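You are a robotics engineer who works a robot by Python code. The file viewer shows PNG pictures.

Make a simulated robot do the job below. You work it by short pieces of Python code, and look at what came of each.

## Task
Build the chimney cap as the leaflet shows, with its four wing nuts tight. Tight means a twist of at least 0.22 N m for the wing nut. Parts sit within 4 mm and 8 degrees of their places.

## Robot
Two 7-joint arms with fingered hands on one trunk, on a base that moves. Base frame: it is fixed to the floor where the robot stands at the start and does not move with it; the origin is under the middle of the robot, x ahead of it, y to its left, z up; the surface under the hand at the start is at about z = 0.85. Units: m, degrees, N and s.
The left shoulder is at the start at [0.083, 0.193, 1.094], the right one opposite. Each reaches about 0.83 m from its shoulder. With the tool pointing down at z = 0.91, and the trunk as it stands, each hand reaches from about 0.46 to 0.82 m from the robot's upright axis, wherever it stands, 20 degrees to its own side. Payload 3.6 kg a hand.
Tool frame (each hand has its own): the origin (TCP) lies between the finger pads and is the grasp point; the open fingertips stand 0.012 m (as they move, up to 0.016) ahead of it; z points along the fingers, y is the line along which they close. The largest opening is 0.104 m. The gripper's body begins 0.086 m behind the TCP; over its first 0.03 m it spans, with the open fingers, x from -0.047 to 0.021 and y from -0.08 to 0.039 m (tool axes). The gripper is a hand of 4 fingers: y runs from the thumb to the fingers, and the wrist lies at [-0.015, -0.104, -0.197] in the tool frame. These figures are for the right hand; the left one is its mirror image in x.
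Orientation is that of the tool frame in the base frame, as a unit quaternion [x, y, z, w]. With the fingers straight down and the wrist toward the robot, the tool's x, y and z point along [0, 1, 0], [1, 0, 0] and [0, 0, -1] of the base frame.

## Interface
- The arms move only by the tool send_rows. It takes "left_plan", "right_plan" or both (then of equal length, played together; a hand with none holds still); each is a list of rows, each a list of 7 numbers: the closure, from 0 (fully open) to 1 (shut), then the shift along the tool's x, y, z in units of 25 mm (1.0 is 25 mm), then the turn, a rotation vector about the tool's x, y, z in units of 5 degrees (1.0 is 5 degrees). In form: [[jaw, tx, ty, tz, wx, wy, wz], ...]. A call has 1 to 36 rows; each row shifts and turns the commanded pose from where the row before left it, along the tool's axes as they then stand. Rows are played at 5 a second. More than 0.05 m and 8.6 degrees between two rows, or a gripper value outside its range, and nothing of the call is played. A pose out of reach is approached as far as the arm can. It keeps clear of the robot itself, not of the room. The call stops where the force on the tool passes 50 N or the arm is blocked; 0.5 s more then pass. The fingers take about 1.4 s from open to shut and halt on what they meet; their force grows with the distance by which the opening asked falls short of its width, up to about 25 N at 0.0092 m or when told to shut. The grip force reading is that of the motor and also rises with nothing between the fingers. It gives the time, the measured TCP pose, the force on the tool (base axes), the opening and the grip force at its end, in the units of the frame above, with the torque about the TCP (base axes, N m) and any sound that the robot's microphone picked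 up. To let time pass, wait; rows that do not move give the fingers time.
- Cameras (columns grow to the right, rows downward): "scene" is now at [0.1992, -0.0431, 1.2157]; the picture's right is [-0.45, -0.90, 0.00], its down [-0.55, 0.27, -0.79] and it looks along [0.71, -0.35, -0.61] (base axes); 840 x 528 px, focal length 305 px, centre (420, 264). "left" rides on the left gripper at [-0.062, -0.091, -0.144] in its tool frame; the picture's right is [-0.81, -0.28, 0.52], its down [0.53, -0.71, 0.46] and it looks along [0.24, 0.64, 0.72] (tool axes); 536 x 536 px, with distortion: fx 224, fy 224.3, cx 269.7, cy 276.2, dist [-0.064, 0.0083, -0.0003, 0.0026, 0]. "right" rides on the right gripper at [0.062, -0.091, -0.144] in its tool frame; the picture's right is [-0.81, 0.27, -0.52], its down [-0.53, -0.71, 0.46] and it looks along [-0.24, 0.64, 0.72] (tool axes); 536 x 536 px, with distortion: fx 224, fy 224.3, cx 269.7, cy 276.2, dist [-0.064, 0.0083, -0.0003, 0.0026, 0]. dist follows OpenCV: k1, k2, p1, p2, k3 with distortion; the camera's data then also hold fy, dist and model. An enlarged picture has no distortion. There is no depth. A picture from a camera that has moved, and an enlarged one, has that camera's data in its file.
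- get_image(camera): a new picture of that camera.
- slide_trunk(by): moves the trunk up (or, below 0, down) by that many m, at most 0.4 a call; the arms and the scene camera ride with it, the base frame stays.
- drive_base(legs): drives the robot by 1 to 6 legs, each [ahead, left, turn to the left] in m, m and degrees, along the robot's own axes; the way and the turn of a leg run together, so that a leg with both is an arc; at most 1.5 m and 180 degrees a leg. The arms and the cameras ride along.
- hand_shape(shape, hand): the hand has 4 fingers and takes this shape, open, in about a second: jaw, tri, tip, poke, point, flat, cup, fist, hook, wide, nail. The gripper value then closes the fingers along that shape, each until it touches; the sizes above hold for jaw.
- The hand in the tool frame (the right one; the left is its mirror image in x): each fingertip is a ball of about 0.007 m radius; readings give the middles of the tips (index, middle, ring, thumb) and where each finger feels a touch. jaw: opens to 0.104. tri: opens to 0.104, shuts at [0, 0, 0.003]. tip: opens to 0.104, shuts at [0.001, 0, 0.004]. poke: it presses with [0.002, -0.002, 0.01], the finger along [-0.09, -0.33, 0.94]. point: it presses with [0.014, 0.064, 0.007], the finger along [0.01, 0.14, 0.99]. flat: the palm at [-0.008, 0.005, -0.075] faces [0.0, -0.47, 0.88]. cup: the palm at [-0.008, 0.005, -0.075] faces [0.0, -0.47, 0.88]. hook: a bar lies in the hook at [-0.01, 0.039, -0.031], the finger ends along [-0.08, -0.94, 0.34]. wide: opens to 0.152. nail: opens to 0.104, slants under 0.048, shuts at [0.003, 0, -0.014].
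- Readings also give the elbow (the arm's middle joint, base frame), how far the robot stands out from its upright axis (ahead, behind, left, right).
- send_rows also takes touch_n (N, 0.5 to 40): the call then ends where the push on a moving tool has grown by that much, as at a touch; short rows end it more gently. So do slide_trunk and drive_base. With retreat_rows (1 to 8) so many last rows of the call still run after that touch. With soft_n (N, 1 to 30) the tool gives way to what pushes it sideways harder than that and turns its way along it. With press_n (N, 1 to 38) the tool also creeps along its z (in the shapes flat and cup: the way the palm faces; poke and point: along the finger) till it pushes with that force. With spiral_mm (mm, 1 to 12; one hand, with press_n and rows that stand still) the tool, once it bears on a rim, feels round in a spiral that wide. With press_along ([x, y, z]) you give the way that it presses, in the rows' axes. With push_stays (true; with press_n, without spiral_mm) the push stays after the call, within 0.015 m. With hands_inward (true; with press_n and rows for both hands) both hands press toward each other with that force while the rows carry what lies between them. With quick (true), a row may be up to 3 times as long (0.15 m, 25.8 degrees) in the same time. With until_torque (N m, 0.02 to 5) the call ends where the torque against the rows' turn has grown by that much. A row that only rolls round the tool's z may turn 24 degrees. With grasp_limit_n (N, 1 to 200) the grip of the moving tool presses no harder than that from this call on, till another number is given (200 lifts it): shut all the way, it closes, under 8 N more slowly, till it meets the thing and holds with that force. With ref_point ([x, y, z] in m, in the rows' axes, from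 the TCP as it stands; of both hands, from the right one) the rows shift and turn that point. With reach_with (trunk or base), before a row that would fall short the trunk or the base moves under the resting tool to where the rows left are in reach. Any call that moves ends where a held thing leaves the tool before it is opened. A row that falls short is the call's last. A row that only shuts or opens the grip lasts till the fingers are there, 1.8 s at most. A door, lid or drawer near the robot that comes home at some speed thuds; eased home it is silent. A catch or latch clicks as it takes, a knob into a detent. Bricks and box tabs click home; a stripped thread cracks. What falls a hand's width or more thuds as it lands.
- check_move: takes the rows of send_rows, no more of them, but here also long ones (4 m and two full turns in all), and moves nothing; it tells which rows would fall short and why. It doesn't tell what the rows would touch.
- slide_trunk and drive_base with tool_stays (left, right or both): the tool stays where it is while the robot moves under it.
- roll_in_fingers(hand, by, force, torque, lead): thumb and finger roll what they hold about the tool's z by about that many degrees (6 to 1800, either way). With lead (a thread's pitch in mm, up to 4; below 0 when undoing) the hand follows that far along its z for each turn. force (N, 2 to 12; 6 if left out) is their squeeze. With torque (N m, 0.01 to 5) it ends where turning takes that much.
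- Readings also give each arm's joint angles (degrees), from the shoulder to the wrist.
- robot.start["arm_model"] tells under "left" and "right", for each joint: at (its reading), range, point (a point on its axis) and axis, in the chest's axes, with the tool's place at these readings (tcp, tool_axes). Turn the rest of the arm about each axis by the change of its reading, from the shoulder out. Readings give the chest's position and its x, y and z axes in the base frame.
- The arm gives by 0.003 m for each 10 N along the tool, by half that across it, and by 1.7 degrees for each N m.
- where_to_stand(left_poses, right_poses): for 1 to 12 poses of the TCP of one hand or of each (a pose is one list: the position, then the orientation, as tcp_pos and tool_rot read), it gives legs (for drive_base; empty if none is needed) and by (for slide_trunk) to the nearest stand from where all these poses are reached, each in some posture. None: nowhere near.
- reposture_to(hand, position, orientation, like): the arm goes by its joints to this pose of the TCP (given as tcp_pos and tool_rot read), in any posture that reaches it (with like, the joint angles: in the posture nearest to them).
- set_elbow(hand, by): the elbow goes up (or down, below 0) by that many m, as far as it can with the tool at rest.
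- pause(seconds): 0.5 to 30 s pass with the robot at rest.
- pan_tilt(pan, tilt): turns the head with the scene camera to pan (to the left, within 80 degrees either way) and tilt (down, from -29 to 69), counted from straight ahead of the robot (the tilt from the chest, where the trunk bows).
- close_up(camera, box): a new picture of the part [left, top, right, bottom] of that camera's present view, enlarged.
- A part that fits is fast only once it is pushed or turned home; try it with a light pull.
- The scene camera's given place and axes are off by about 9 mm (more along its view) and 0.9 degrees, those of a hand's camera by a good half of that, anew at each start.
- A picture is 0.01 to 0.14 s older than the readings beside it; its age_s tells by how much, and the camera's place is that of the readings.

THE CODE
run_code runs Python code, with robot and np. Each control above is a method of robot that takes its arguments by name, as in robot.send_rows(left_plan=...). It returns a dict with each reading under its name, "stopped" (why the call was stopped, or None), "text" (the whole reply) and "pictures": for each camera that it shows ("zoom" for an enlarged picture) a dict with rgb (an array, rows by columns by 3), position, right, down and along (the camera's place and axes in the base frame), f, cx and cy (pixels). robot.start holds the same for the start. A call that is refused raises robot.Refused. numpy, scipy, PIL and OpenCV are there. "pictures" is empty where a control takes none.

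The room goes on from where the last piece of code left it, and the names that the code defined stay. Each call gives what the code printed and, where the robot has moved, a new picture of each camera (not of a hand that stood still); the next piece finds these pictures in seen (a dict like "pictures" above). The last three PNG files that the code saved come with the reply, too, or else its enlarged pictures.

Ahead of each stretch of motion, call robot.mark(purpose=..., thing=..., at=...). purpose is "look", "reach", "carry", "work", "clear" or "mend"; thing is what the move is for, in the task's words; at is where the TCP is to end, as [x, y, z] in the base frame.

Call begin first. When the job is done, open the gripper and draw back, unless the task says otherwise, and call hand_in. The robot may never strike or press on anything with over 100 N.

Request:
begin()

```text
The code runs in /workdir/runs/start0.
clock: 0.0
left_tcp_pos: [0.5957, 0.0669, 1.1761]
left_tool_rot: [0.707, 0.707, 0.0, -0.001]
left_ft_force: [0.0, 0.6, -2.0]
left_torque: [0.02, 0.02, 0.02]
left_width: 0.1036
left_finger_force: 0.0
left_shape: jaw
left_fingertips: [[-0.0064, 0.0585, 0.0028], [0.0111, 0.0593, 0.0039], [0.0283, 0.0597, -0.0002], [-0.0004, -0.059, 0.0021]]
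left_joint angles: [131.7, 13.6, -44.8, 76.6, 50.7, -115.2, 42.6]
left_elbow: [0.3873, 0.2455, 1.1627]
right_tcp_pos: [0.3695, -0.3203, 1.1406]
right_tool_rot: [0.708, 0.707, 0.0, 0.0]
right_ft_force: [0.3, 0.1, 0.1]
right_torque: [-0.04, -0.05, -0.04]
right_width: 0.1038
right_finger_force: 0.0
right_shape: jaw
right_fingertips: [[0.0055, 0.0579, 0.003], [-0.0103, 0.0591, 0.0039], [-0.028, 0.0588, 0.0], [0.0005, -0.0586, 0.0019]]
right_joint angles: [61.0, 109.2, 15.4, 123.5, -71.0, 84.3, -143.3]
right_elbow: [0.0581, -0.483, 1.2046]
trunk travel left (down, up): [-0.325, 0.211]
robot x, y, heading: [-0.0024, 0.0032, -0.1]
stands out: [0.671, 0.279, 0.323, 0.561]
chest position: [0.0656, 0.0003, 1.1047]
chest axes: [[0.8388, 0.0, -0.5444], [0.0, 1.0, 0.0], [0.5444, 0.0, 0.8388]]
head pan, tilt: [-26.5, 37.5]
at 0 s; pictures: scene, right, left
```

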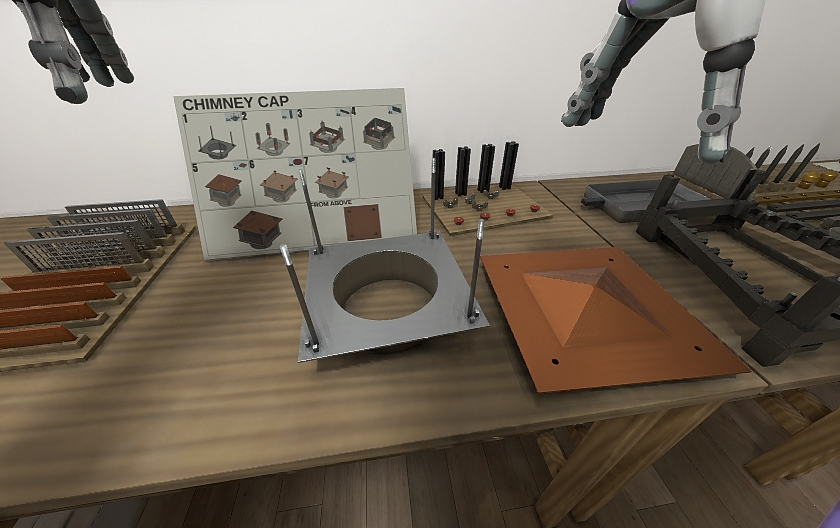

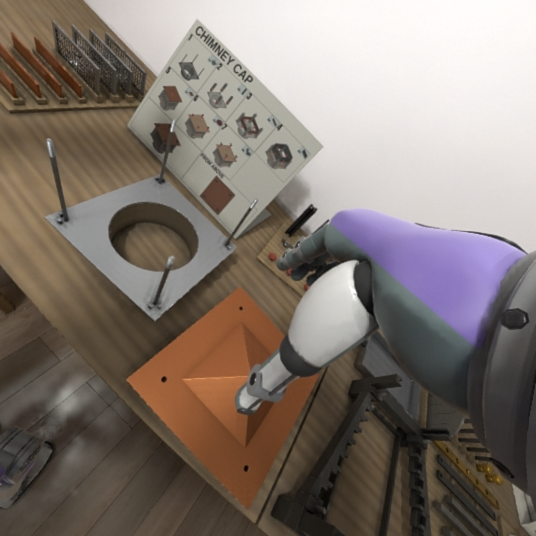

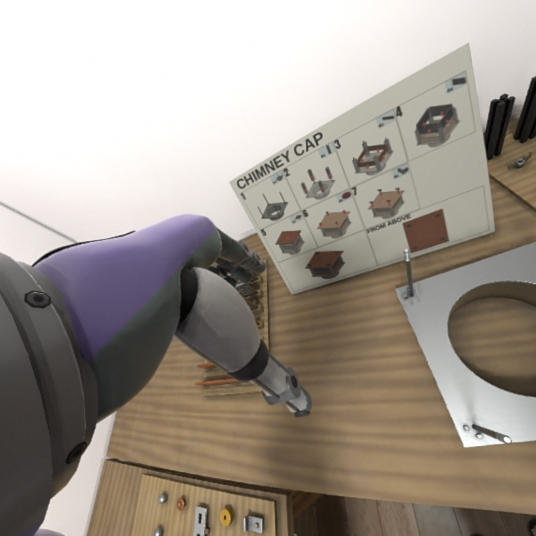

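```python
from PIL import Image
import cv2
print(robot.start.keys())
print({k:v for k,v in robot.start['pictures']['scene'].items() if k!='rgb'})
print(robot.start['arm_model'])
def zoom(cam, box, name=None):
    r=robot.close_up(camera=cam, box=box)
    p=r['pictures']['zoom']
    if name: Image.fromarray(p['rgb']).save(name)
    return p
p=zoom('scene',[170,80,430,265],'z1.png'); print(p['rgb'].shape, {k:v for k,v in p.items() if k!='rgb'})
p=zoom('scene',[175,100,305,185],'z2.png')
p=zoom('scene',[285,95,415,180],'z3.png')
```

```text
dict_keys(['stopped', 'text', 'clock', 'left_tcp_pos', 'left_tool_rot', 'left_ft_force', 'left_torque', 'left_width', 'left_finger_force', 'left_shape', 'left_fingertips', 'left_joint angles', 'left_elbow', 'right_tcp_pos', 'right_tool_rot', 'right_ft_force', 'right_torque', 'right_width', 'right_finger_force', 'right_shape', 'right_fingertips', 'right_joint angles', 'right_elbow', 'trunk travel left (down, up)', 'robot x, y, heading', 'stands out', 'chest position', 'chest axes', 'head pan, tilt', 'pictures', 'arm_model'])
{'position': array([ 0.1992, -0.0431,  1.2157]), 'right': array([-0.4456, -0.8952,  0.    ]), 'down': array([-0.545 ,  0.2713, -0.7934]), 'along': array([ 0.7102, -0.3535, -0.6087]), 'f': 304.6, 'cx': 420.0, 'cy': 264.0, 'age_s': 0.037}
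{'left': {'at': [131.73, 13.62, -44.82, 76.64, 50.71, -115.17, 42.55], 'range': [[-66.0, 170.0], [-23.0, 147.0], [-147.0, 147.0], [2.0, 144.0], [-164.0, 164.0], [-115.0, 115.0], [-172.0, 172.0]], 'point': [[0.02, 0.1246, 0.0], [0.02, 0.1926, 0.0], [0.0879, 0.2147, 0.0606], [0.2361, 0.2461, 0.2205], [0.2433, 0.201, 0.3057], [0.2097, 0.0811, 0.4569], [0.2614, 0.0811, 0.438]], 'axis': [[0.0, -1.0, 0.0], [-0.6657, 0.0, 0.7462], [-0.7252, -0.2355, -0.6469], [0.5939, -0.6893, -0.4148], [0.1713, 0.6121, -0.772], [-0.2323, -0.7364, -0.6354], [-0.9394, 0.0005, 0.3429]], 'slides': [False, False, False, False, False, False, False], 'tcp': [0.4046, 0.066, 0.3482], 'tool_axes': [[0.0006, 1.0, 0.0002], [0.8392, -0.0006, 0.5439], [0.5439, -0.0002, -0.8392]]}, 'right': {'at': [60.95, 109.16, 15.41, 123.52, -71.03, 84.34, -143.31], 'range': [[-66.0, 170.0], [-23.0, 147.0], [-147.0, 147.0], [2.0, 144.0], [-164.0, 164.0], [-115.0, 115.0], [-172.0, 172.0]], 'point': [[0.02, -0.1246, 0.0], [0.02, -0.1926, 0.0], [-0.0069, -0.281, 0.0149], [-0.0623, -0.4848, 0.0779], [-0.0315, -0.4516, 0.1633], [0.0401, -0.3352, 0.3035], [0.0918, -0.3352, 0.2847]], 'axis': [[0.0, -1.0, 0.0], [-0.4856, 0.0, -0.8742], [-0.2869, -0.9446, 0.1594], [-0.9251, 0.3164, 0.2098], [0.3657, 0.5944, 0.7162], [-0.2044, 0.802, -0.5612], [0.9396, 0.0, -0.3422]], 'slides': [False, False, False, False, False, False, False], 'tcp': [0.2351, -0.3201, 0.195], 'tool_axes': [[0.0001, 1.0, 0.0002], [0.8388, -0.0002, 0.5445], [0.5445, 0.0002, -0.8388]]}}
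(528, 840, 3) {'position': array([ 0.1992, -0.0431,  1.2157]), 'right': array([-0.4456, -0.8952,  0.    ]), 'down': array([-0.545 ,  0.2713, -0.7934]), 'along': array([ 0.7102, -0.3535, -0.6087]), 'f': 869.3, 'cx': 762.5, 'cy': 525.1, 'age_s': 0.037}
at 0 s; pictures: z1.png, z2.png, z3.png
```

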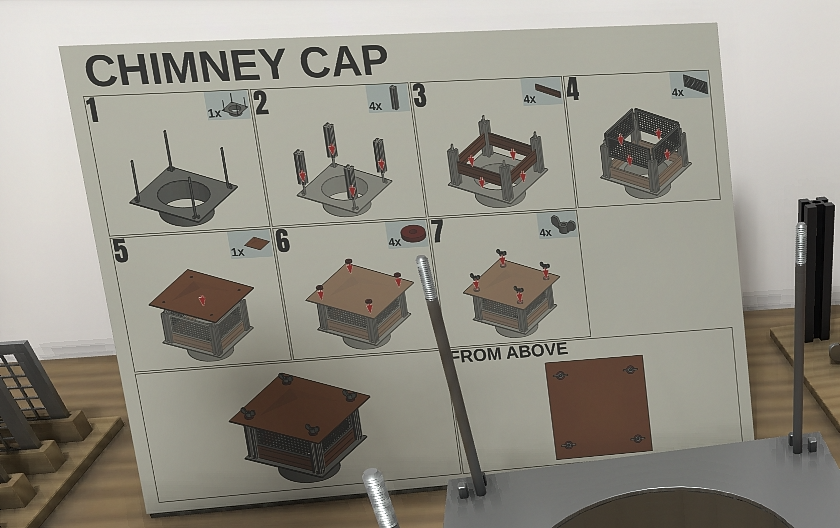

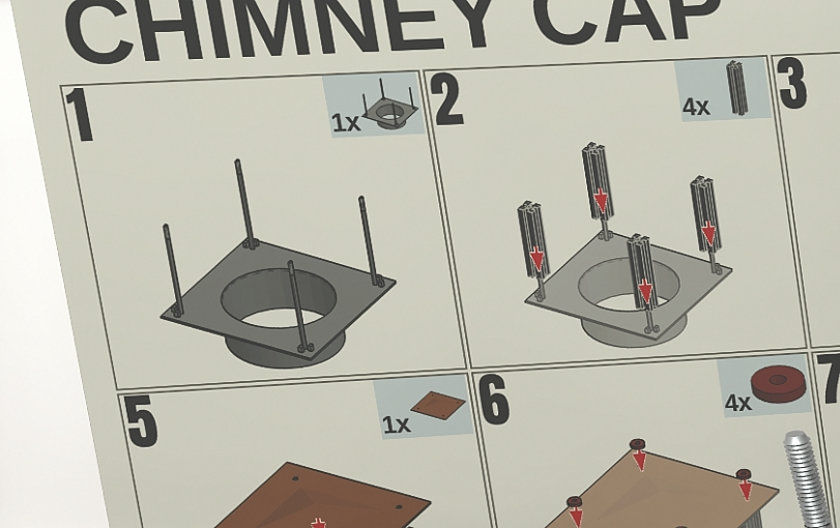

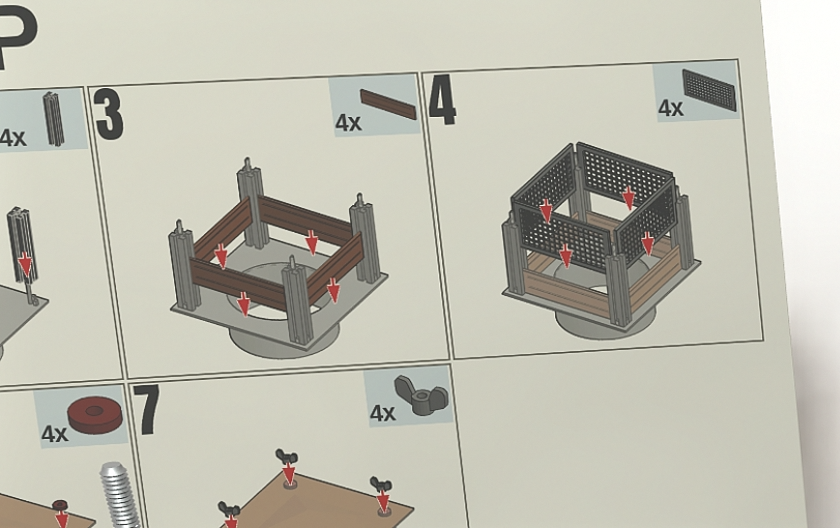

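```python
p=zoom('scene',[420,130,560,240],'z1.png')
p=zoom('scene',[270,210,500,375],'z2.png')
p=zoom('scene',[0,185,240,380],'z3.png')
```

```text
at 0 s; pictures: z1.png, z2.png, z3.png
```

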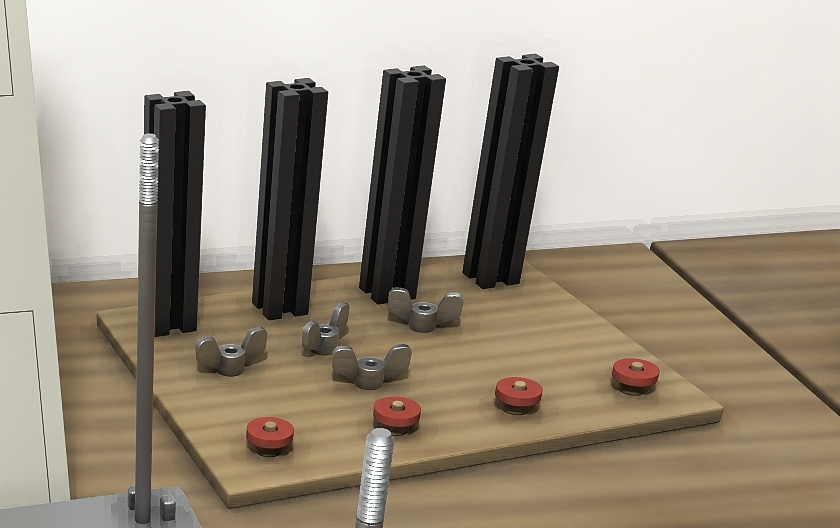

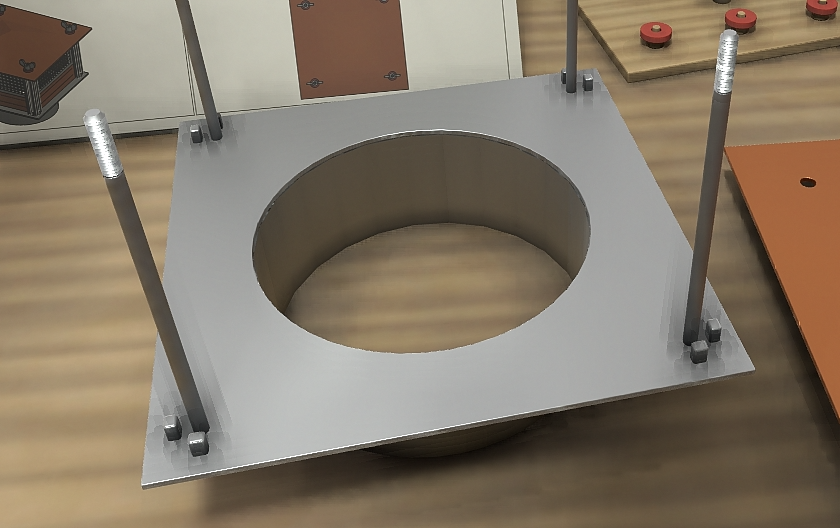

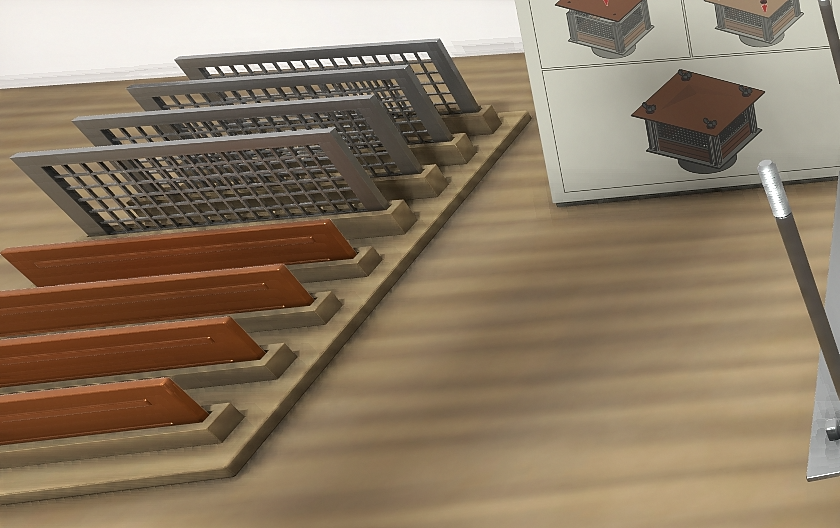

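```python
p=zoom('scene',[195,150,345,255],'z1.png')
p=zoom('left',[285,135,385,235],'z2.png')
p=zoom('left',[340,60,500,220],'z3.png')
```

```text
at 0 s; pictures: z1.png, z2.png, z3.png
```

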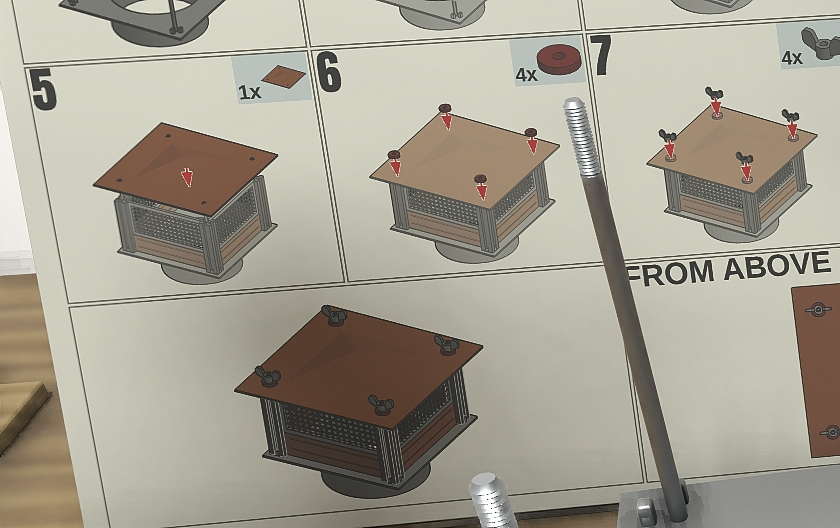

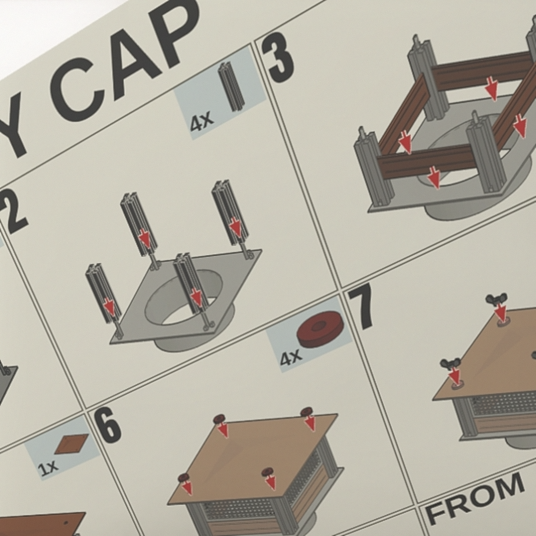

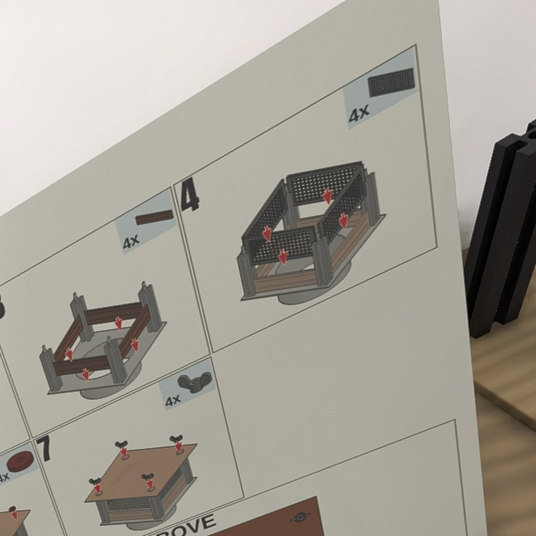

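```python
import numpy as np, cv2, pickle, time
from PIL import Image, ImageDraw
from scipy.spatial.transform import Rotation as Rot
from scipy.optimize import least_squares
np.set_printoptions(precision=4, suppress=True, linewidth=160)
S0=robot.start
print({k:v for k,v in S0['pictures']['right'].items() if k!='rgb'})
def camR(p): return np.array([p['right'],p['down'],p['along']]).T
CORR={'scene':np.zeros(6),'left':np.zeros(6),'right':np.zeros(6)}
def campose(p,cam,corr=None):
    c=(corr or CORR)[cam]
    R=camR(p); U,_,Vt=np.linalg.svd(R); R=U@Vt
    return np.array(p['position'])+R@c[:3], R@Rot.from_rotvec(c[3:]).as_matrix()
def normpt(p,uv):
    uv=np.array(uv,float).reshape(-1,2)
    fy=p.get('fy',p['f'])
    if p.get('dist') is not None:
        K=np.array([[p['f'],0,p['cx']],[0,fy,p['cy']],[0,0,1]])
        return cv2.undistortPointsIter(uv.reshape(-1,1,2),K,np.array(p['dist'],float),None,None,(3,100,1e-9)).reshape(-1,2)
    return np.c_[(uv[:,0]-p['cx'])/p['f'],(uv[:,1]-p['cy'])/fy]
def ray(p,cam,uv,corr=None):
    o,R=campose(p,cam,corr); n=normpt(p,uv)[0]
    d=R@np.array([n[0],n[1],1.]); return o,d/np.linalg.norm(d)
def proj(p,cam,X,corr=None):
    o,R=campose(p,cam,corr); X=np.array(X,float); one=X.ndim==1
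    Y=(X.reshape(-1,3)-o)@R
    x=Y[:,0]/Y[:,2]; y=Y[:,1]/Y[:,2]
    if p.get('dist') is not None:
        k1,k2,p1,p2,k3=p['dist']; r2=x*x+y*y; g=1+k1*r2+k2*r2*r2+k3*r2**3
        x,y=x*g+2*p1*x*y+p2*(r2+2*x*x), y*g+p1*(r2+2*y*y)+2*p2*x*y
    uv=np.c_[x*p['f']+p['cx'],y*p.get('fy',p['f'])+p['cy']]
    return uv[0] if one else uv
def tri(rays):
    A=np.zeros((3,3));b=np.zeros(3)
    for o,d in rays:
        M=np.eye(3)-np.outer(d,d);A+=M;b+=M@o
    X=np.linalg.solve(A,b)
    return X,[round(1000*np.linalg.norm(np.cross(X-o,d)),1) for o,d in rays]
def onz(p,cam,uv,z):
    o,d=ray(p,cam,uv); return o+d*(z-o[2])/d[2]
P0=S0['pictures']
raw={'tNL':{'scene':(283,246),'right':(50,140),'left':(509,440)},
'tNR':{'scene':(482,221),'right':(171,258)},
'tFL':{'scene':(301,171),'right':(174,122),'left':(407,250)},
'tFR':{'scene':(434,159),'right':(255,201)},
'cNL':{'scene':(299,361),'right':(46,216),'left':(464,446)},
'cNR':{'scene':(490,325),'right':(156,319)},
'cFL':{'scene':(311,246),'right':(160,175),'left':(396,289)},
'cFR':{'scene':(441,233),'right':(236,250)},
'lNL':{'scene':(538,391),'right':(127,379)},
'lNR':{'scene':(750,372),'right':(249,508)},
'lFL':{'scene':(481,255),'right':(240,288)},
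'hNL':{'scene':(556,362),'right':(164,379)},
'hNR':{'scene':(698,348),'right':(246,468)},
'hFL':{'scene':(506,266),'right':(241,308)},
'apex':{'scene':(596,286),'right':(248,376)},
'leafTL':{'scene':(174,96),'right':(197,20),'left':(229,181)},
'leafTR':{'scene':(405,88),'right':(323,147),'left':(469,43)},
'leafBL':{'scene':(204,260),'right':(128,127),'left':(292,293)},
}
for k,v in raw.items():
    print(k,*tri([ray(P0[c],c,uv) for c,uv in v.items()]))
```

```text
{'position': array([ 0.2777, -0.2581,  1.2843]), 'right': array([ 0.2744, -0.8111,  0.5164]), 'down': array([-0.7138, -0.5317, -0.4557]), 'along': array([ 0.6443, -0.2436, -0.7249]), 'f': 224.0, 'cx': 269.7, 'cy': 276.2, 'fy': 224.3, 'dist': array([-0.064 ,  0.0083, -0.0003,  0.0026,  0.    ]), 'model': 'radial', 'age_s': 0.021}
tNL [ 0.4646 -0.0362  1.0604] [np.float64(3.4), np.float64(2.3), np.float64(4.3)]
tNR [ 0.4155 -0.2196  1.0632] [np.float64(1.7), np.float64(1.7)]
tFL [ 0.648  -0.0808  1.0604] [np.float64(1.4), np.float64(2.4), np.float64(3.6)]
tFR [ 0.5917 -0.2616  1.0655] [np.float64(0.3), np.float64(0.3)]
cNL [ 0.4518 -0.0132  0.9178] [np.float64(4.5), np.float64(4.6), np.float64(5.1)]
cNR [ 0.3944 -0.2351  0.9227] [np.float64(4.5), np.float64(4.5)]
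cFL [ 0.6699 -0.0679  0.9239] [np.float64(1.5), np.float64(3.7), np.float64(3.8)]
cFR [ 0.6051 -0.2867  0.9253] [np.float64(1.1), np.float64(1.1)]
lNL [ 0.3107 -0.2461  0.8892] [np.float64(3.7), np.float64(3.7)]
lNR [ 0.2175 -0.4921  0.8876] [np.float64(6.1), np.float64(6.1)]
lFL [ 0.5452 -0.3356  0.8991] [np.float64(1.1), np.float64(1.1)]
hNL [ 0.3302 -0.2924  0.8908] [np.float64(4.7), np.float64(4.7)]
hNR [ 0.2634 -0.4651  0.8951] [np.float64(5.3), np.float64(5.3)]
hFL [ 0.5035 -0.356   0.8979] [np.float64(3.0), np.float64(3.0)]
apex [ 0.3791 -0.4037  0.9329] [np.float64(4.3), np.float64(4.3)]
leafTL [0.9603 0.0783 1.1222] [np.float64(1.7), np.float64(1.6), np.float64(2.8)]
leafTR [ 0.8351 -0.3227  1.1237] [np.float64(3.3), np.float64(3.2), np.float64(2.3)]
leafBL [0.8239 0.1222 0.8572] [np.float64(3.5), np.float64(3.5), np.float64(5.9)]
at 0 s; pictures: none, as the robot has not moved
```

```python
SZ={'scene':(840,528),'left':(536,536),'right':(536,536)}
def zoomat(cam,uv,k=6):
    W,H=SZ[cam]; w,h=W/k,H/k
    l=min(max(uv[0]-w/2,0),W-w); t=min(max(uv[1]-h/2,0),H-h)
    return robot.close_up(camera=cam,box=[float(l),float(t),float(l+w),float(t+h)])['pictures']['zoom']
def rawtozoom(praw,pz,cam,uv):
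    o,d=ray(praw,cam,uv); return proj(pz,cam,o+d)
def tile(pz,c,half=50,scale=2,label='',marks=()):
    x0=int(round(c[0]))-half; y0=int(round(c[1]))-half
    im=Image.fromarray(pz['rgb']).crop((x0,y0,x0+2*half,y0+2*half)).resize((2*half*scale,2*half*scale),Image.BICUBIC)
    d=ImageDraw.Draw(im)
    d.text((3,2),label,fill=(255,255,0))
    for m in marks:
        u=(m[0]-x0+0.5)*scale-0.5; v=(m[1]-y0+0.5)*scale-0.5
        d.line([u-5,v,u-2,v],fill=(0,255,0));d.line([u+2,v,u+5,v],fill=(0,255,0));d.line([u,v-5,u,v-2],fill=(0,255,0));d.line([u,v+2,u,v+5],fill=(0,255,0))
    return im,(x0,y0,scale)
def montage(ims,cols,name):
    w,h=ims[0].size; rows=(len(ims)+cols-1)//cols
    M=Image.new('RGB',(w*cols,h*rows))
    for i,im in enumerate(ims): M.paste(im,((i%cols)*w,(i//cols)*h))
    M.save(name)
class Mont:
    def __init__(s,half=50,scale=2,cols=5): s.half=half;s.scale=scale;s.cols=cols;s.items=[]
    def add(s,label,cam,pz,c,marks=()):
        im,off=tile(pz,c,s.half,s.scale,label,marks); s.items.append((label,cam,pz,off,im))
    def save(s,name): montage([i[4] for i in s.items],s.cols,name)
    def pick(s,X,Y):
        w=2*s.half*s.scale; i=int(Y//w)*s.cols+int(X//w)
        label,cam,pz,(x0,y0,sc),im=s.items[i]
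        return label,cam,pz,np.array([x0+((X%w)+0.5)/sc-0.5,y0+((Y%w)+0.5)/sc-0.5])
m1=Mont();m2=Mont()
for k,v in raw.items():
    for c,uv in v.items():
        pz=zoomat(c,uv); cz=rawtozoom(P0[c],pz,c,uv)
        (m1 if k[0] in 'tc' else m2).add(k+' '+c,c,pz,cz)
print({k:v for k,v in pz.items() if k!='rgb'})
m1.save('m1.png');m2.save('m2.png')
```

```text
{'position': array([0.5043, 0.0025, 1.3212]), 'right': array([-0.2762, -0.8111, -0.5157]), 'down': array([-0.7126,  0.5328, -0.4565]), 'along': array([ 0.645 ,  0.2414, -0.7251]), 'f': 1332.1, 'cx': 134.3, 'cy': 166.9, 'age_s': 0.028}
at 0 s; pictures: m1.png, m2.png
```

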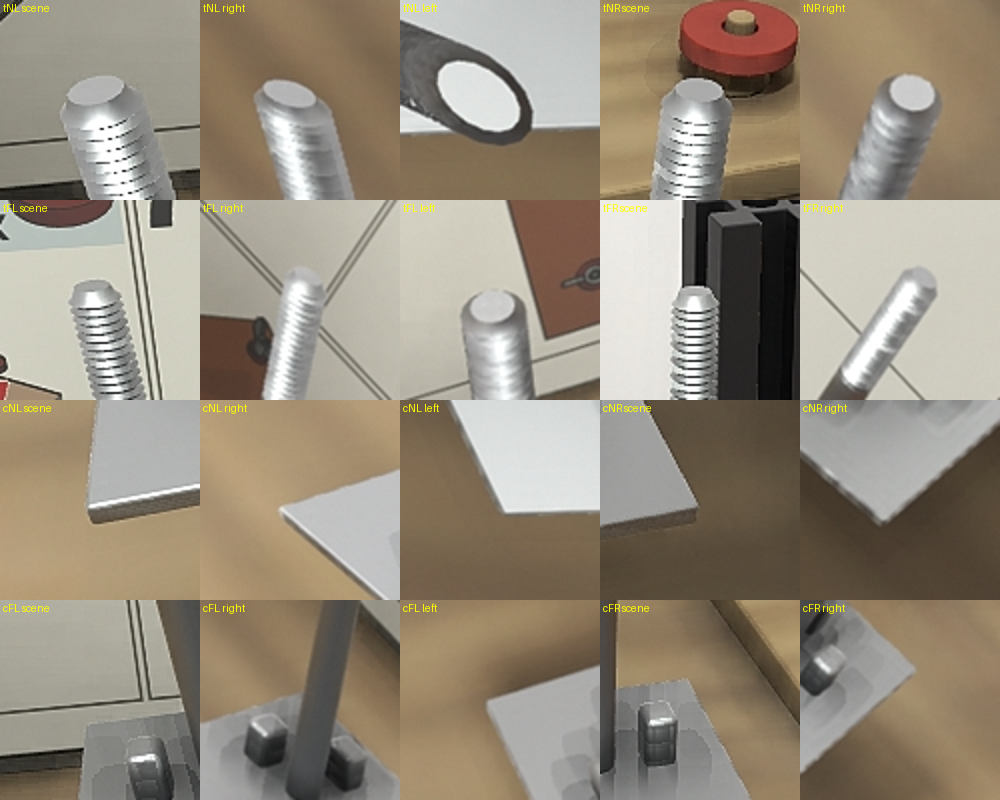

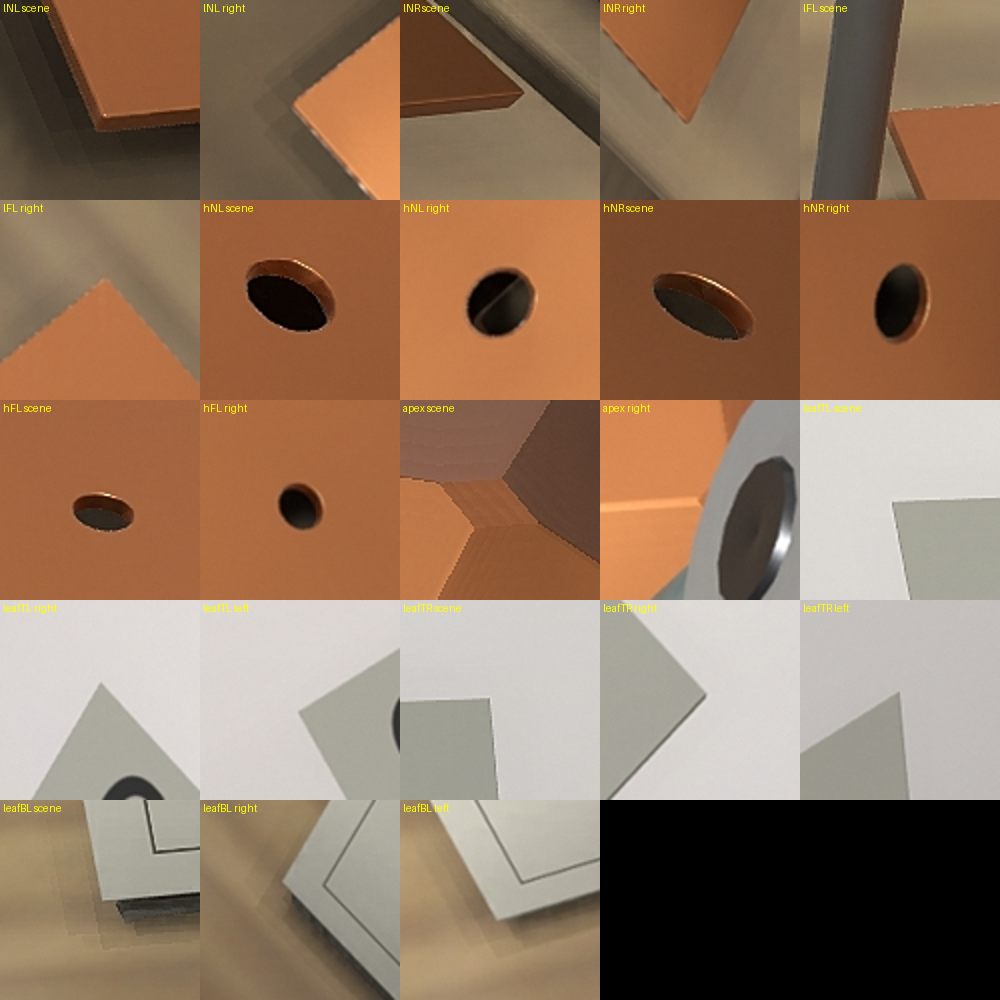

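```python
OBS=[]
def strip(p): return {k:v for k,v in p.items() if k!='rgb'}
def addobs(m,pts,sig=0.8):
    for X,Y in pts:
        label,cam,pz,uv=m.pick(X,Y); OBS.append((label.split()[0],cam,strip(pz),uv,sig))
addobs(m1,[(96,90),(288,93),(479,95),(700,93),(911,92),(93,287),(303,274),(493,303),(694,292),(919,276),(89,506),(280,510),(504,512),(697,507),(882,520),(85,725),(487,703),(688,679),(916,670)])
addobs(m2,[(100,117),(294,104),(524,93),(688,122),(888,112),(105,278),(290,295),(502,302),(703,305),(903,303),(103,511),(301,506),(892,502),(101,682),(298,712),(490,698),(706,694),(899,691),(104,900),(283,881),(498,920)])
SG={'NL':(-1,1),'NR':(-1,-1),'FL':(1,1),'FR':(1,-1)}
def R2(a): return np.array([[np.cos(a),-np.sin(a)],[np.sin(a),np.cos(a)]])
def model_pts(b,l):
    cx,cy,yaw,sr,sp,zp,zt=b; out={}
    for k,s in SG.items():
        s=np.array(s,float)
        out['t'+k]=np.r_[np.array([cx,cy])+R2(yaw)@(s*sr/2),zt]
        out['c'+k]=np.r_[np.array([cx,cy])+R2(yaw)@(s*sp/2),zp]
        out['h'+k]=np.r_[l[:2]+R2(l[2])@(s*sr/2),l[4]]
        out['l'+k]=np.r_[l[:2]+R2(l[2])@(s*l[3]/2),l[4]]
    return out
def bundle(OBS,verbose=True,extra=None):
    mp=model_pts(B,L)
    free=sorted({o[0] for o in OBS}-set(mp))
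    X0=[tri([ray(o[2],o[1],o[3]) for o in OBS if o[0]==k])[0] for k in free]
    x0=np.r_[CORR['scene'],CORR['left'],CORR['right'],B,L,np.ravel(X0)]
    def unpack(x):
        corr={'scene':x[:6],'left':x[6:12],'right':x[12:18]}
        pts=model_pts(x[18:25],x[25:30]); pts.update({k:x[30+3*i:33+3*i] for i,k in enumerate(free)})
        return corr,pts
    def f(x):
        corr,pts=unpack(x)
        r=[(proj(o[2],o[1],pts[o[0]],corr)-o[3])/o[4] for o in OBS]
        pr=np.array([.004,.004,.007,.009,.009,.009])
        r+= [corr['scene']/pr,corr['left']/pr/.55,corr['right']/pr/.55]
        if extra: r.append(extra(corr,pts))
        return np.concatenate(r)
    s=least_squares(f,x0,x_scale=1e-3,loss='soft_l1',f_scale=2)
    corr,pts=unpack(s.x)
    sd=np.sqrt(np.diag(np.linalg.inv(s.jac.T@s.jac)))
    if verbose:
        r=f(s.x)
        print(' '.join(f'{o[0]}/{o[1][0]}:{np.linalg.norm(r[2*i:2*i+2])*o[4]:.1f}' for i,o in enumerate(OBS)))
        for i,c in enumerate(corr): print(c,corr[c][:3]*1000,np.degrees(corr[c][3:]),'sd',sd[6*i:6*i+3]*1000,np.degrees(sd[6*i+3:6*i+6]))
        print('B',s.x[18:25],np.degrees(s.x[20]),sd[18:25]*1000);print('L',s.x[25:30],np.degrees(s.x[27]))
    return corr,s.x[18:25],s.x[25:30],pts
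B=np.array([.53,-.15,-.27,.19,.23,.92,1.06]);L=np.array([.38,-.41,-.36,.26,.89])
CORR,B,L,PTS=bundle(OBS)
for k,v in PTS.items(): print(k,v)
```

```text
tNL/s:0.5 tNL/r:0.7 tNL/l:0.4 tNR/s:1.2 tNR/r:0.4 tFL/s:0.7 tFL/r:1.7 tFL/l:0.8 tFR/s:0.8 tFR/r:2.0 cNL/s:0.9 cNL/r:0.6 cNL/l:0.8 cNR/s:0.4 cNR/r:0.6 cFL/s:1.7 cFL/l:0.7 cFR/s:0.8 cFR/r:1.0 lNL/s:1.4 lNL/r:0.8 lNR/s:0.2 lNR/r:0.6 lFL/s:0.8 lFL/r:0.7 hNL/s:0.3 hNL/r:0.5 hNR/s:0.9 hNR/r:0.6 hFL/s:0.7 hFL/r:0.0 leafTL/s:0.1 leafTL/r:0.5 leafTL/l:0.5 leafTR/s:0.5 leafTR/r:0.5 leafTR/l:0.1 leafBL/s:0.2 leafBL/r:0.7 leafBL/l:0.3
scene [ 2.0326 -2.3396  8.339 ] [-0.2374 -0.5914  0.2483] sd [1.7342 2.2584 2.4895] [0.0326 0.1676 0.1299]
left [-1.2218  0.4111 -1.3228] [-0.5506  0.0897  0.6205] sd [2.1538 1.6688 2.6922] [0.1183 0.1047 0.1582]
right [-0.4522  0.7061  1.2274] [-0.2097  0.082  -0.1862] sd [1.6962 1.9369 2.5351] [0.1126 0.1006 0.154 ]
B [ 0.5323 -0.1502 -0.2341  0.1889  0.228   0.9201  1.0606] -13.415799152839337 [2.6522 1.6456 3.6828 1.7229 2.083  4.18   3.1338]
L [ 0.3889 -0.4151 -0.3611  0.2622  0.8863] -20.689985232517746
tNL [ 0.4624 -0.0364  1.0606]
cNL [ 0.4479 -0.0128  0.9201]
hNL [ 0.3339 -0.2933  0.8863]
lNL [ 0.3126 -0.2461  0.8863]
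tNR [ 0.4185 -0.2201  1.0606]
cNR [ 0.395  -0.2346  0.9201]
hNR [ 0.2671 -0.47    0.8863]
lNR [ 0.2199 -0.4914  0.8863]
tFL [ 0.6461 -0.0802  1.0606]
cFL [ 0.6697 -0.0657  0.9201]
hFL [ 0.5106 -0.3601  0.8863]
lFL [ 0.5578 -0.3387  0.8863]
tFR [ 0.6023 -0.264   1.0606]
cFR [ 0.6168 -0.2875  0.9201]
hFR [ 0.4439 -0.5368  0.8863]
lFR [ 0.4652 -0.584   0.8863]
leafBL [0.8134 0.1217 0.8623]
leafTL [0.9569 0.0785 1.1202]
leafTR [ 0.8339 -0.3214  1.1204]
at 0 s; pictures: none, as the robot has not moved
```

```python
def ortho(p,cam,z,xr,yr,res=0.0015,grid=0.1):
    xs=np.arange(xr[1],xr[0],-res); ys=np.arange(yr[1],yr[0],-res)
    Y,X=np.meshgrid(ys,xs); P=np.stack([X,Y,np.full_like(X,z)],-1).reshape(-1,3)
    uv=proj(p,cam,P); o,R=campose(p,cam); Yc=(P-o)@R
    bad=(Yc[:,2]<0.02)|(np.hypot(Yc[:,0],Yc[:,1])>2.6*Yc[:,2]); uv[bad]=-10
    uv=uv.reshape(X.shape+(2,)).astype(np.float32)
    im=Image.fromarray(cv2.remap(p['rgb'],uv[...,0],uv[...,1],cv2.INTER_CUBIC)); d=ImageDraw.Draw(im)
    if grid:
        for x in np.arange(np.ceil(xr[0]/grid)*grid,xr[1],grid):
            v=(xr[1]-x)/res; d.line([0,v,im.size[0],v],fill=(0,120,255)); d.text((2,v),f'{x:.2f}',fill=(255,255,0))
        for y in np.arange(np.ceil(yr[0]/grid)*grid,yr[1],grid):
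            u=(yr[1]-y)/res; d.line([u,0,u,im.size[1]],fill=(0,120,255)); d.text((u,2),f'{y:.2f}',fill=(255,255,0))
    return im
ortho(P0['scene'],'scene',0.85,(0,1.15),(-0.9,0.7)).save('o1.png')
ortho(P0['right'],'right',0.85,(0,1.15),(-0.9,0.7)).save('o2.png')
ortho(P0['left'],'left',0.85,(0,1.15),(-0.9,0.7)).save('o3.png')
```

```text
at 0 s; pictures: o1.png, o2.png, o3.png
```

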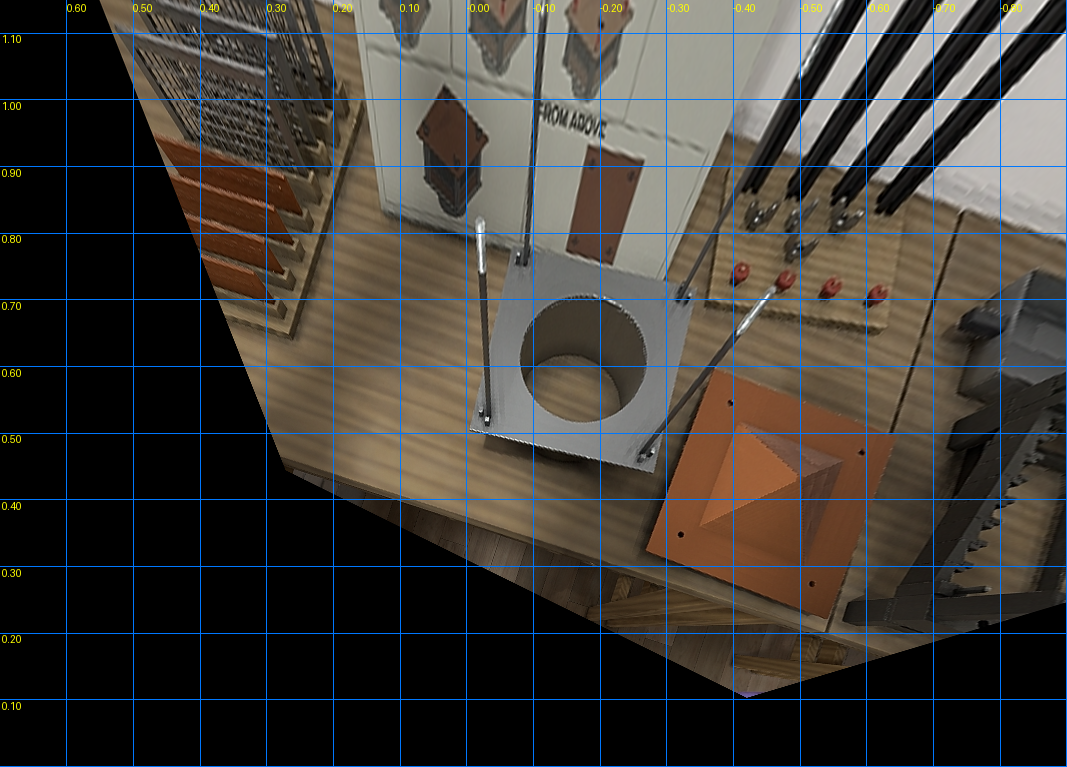

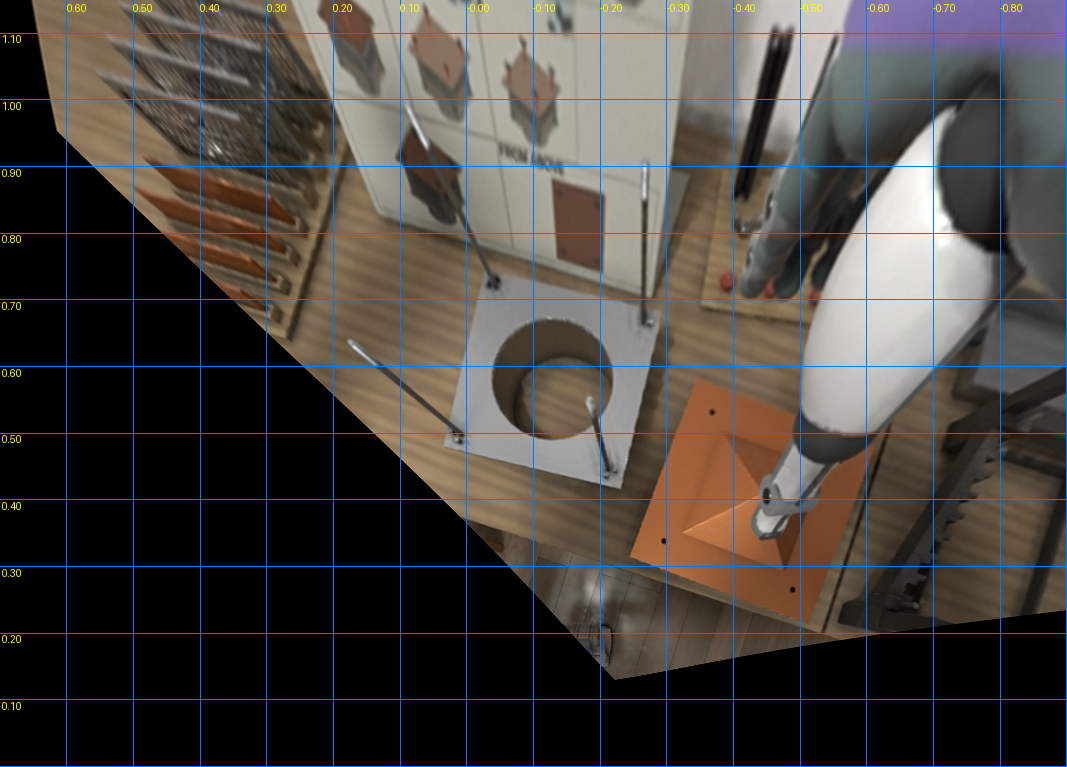

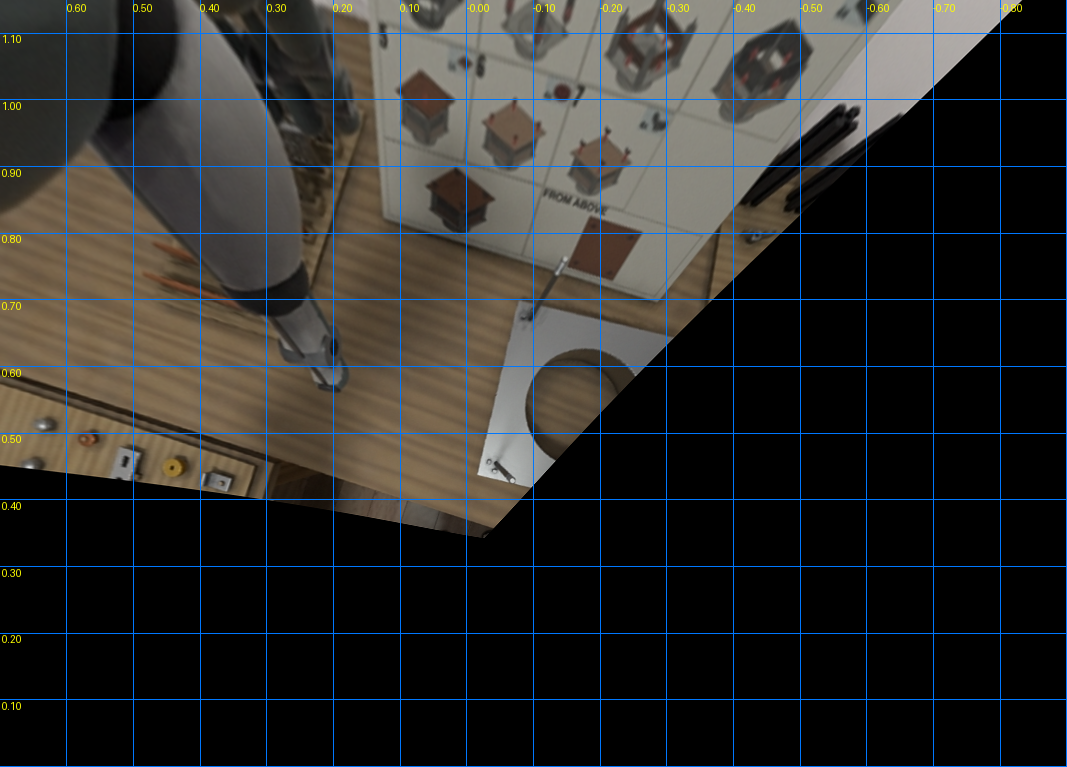

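```python
ZA=zoomat('scene',(478,184)); Image.fromarray(ZA['rgb']).resize((1680,1056),Image.BICUBIC).save('z1.png')
ZB=zoomat('left',(495,130),5); Image.fromarray(ZB['rgb']).resize((1072,1072),Image.BICUBIC).save('z2.png')
ZC=zoomat('right',(295,245),5); Image.fromarray(ZC['rgb']).resize((1072,1072),Image.BICUBIC).save('z3.png')
ZD=zoomat('scene',(495,200))
```

```text
at 0 s; pictures: z1.png, z2.png, z3.png
```

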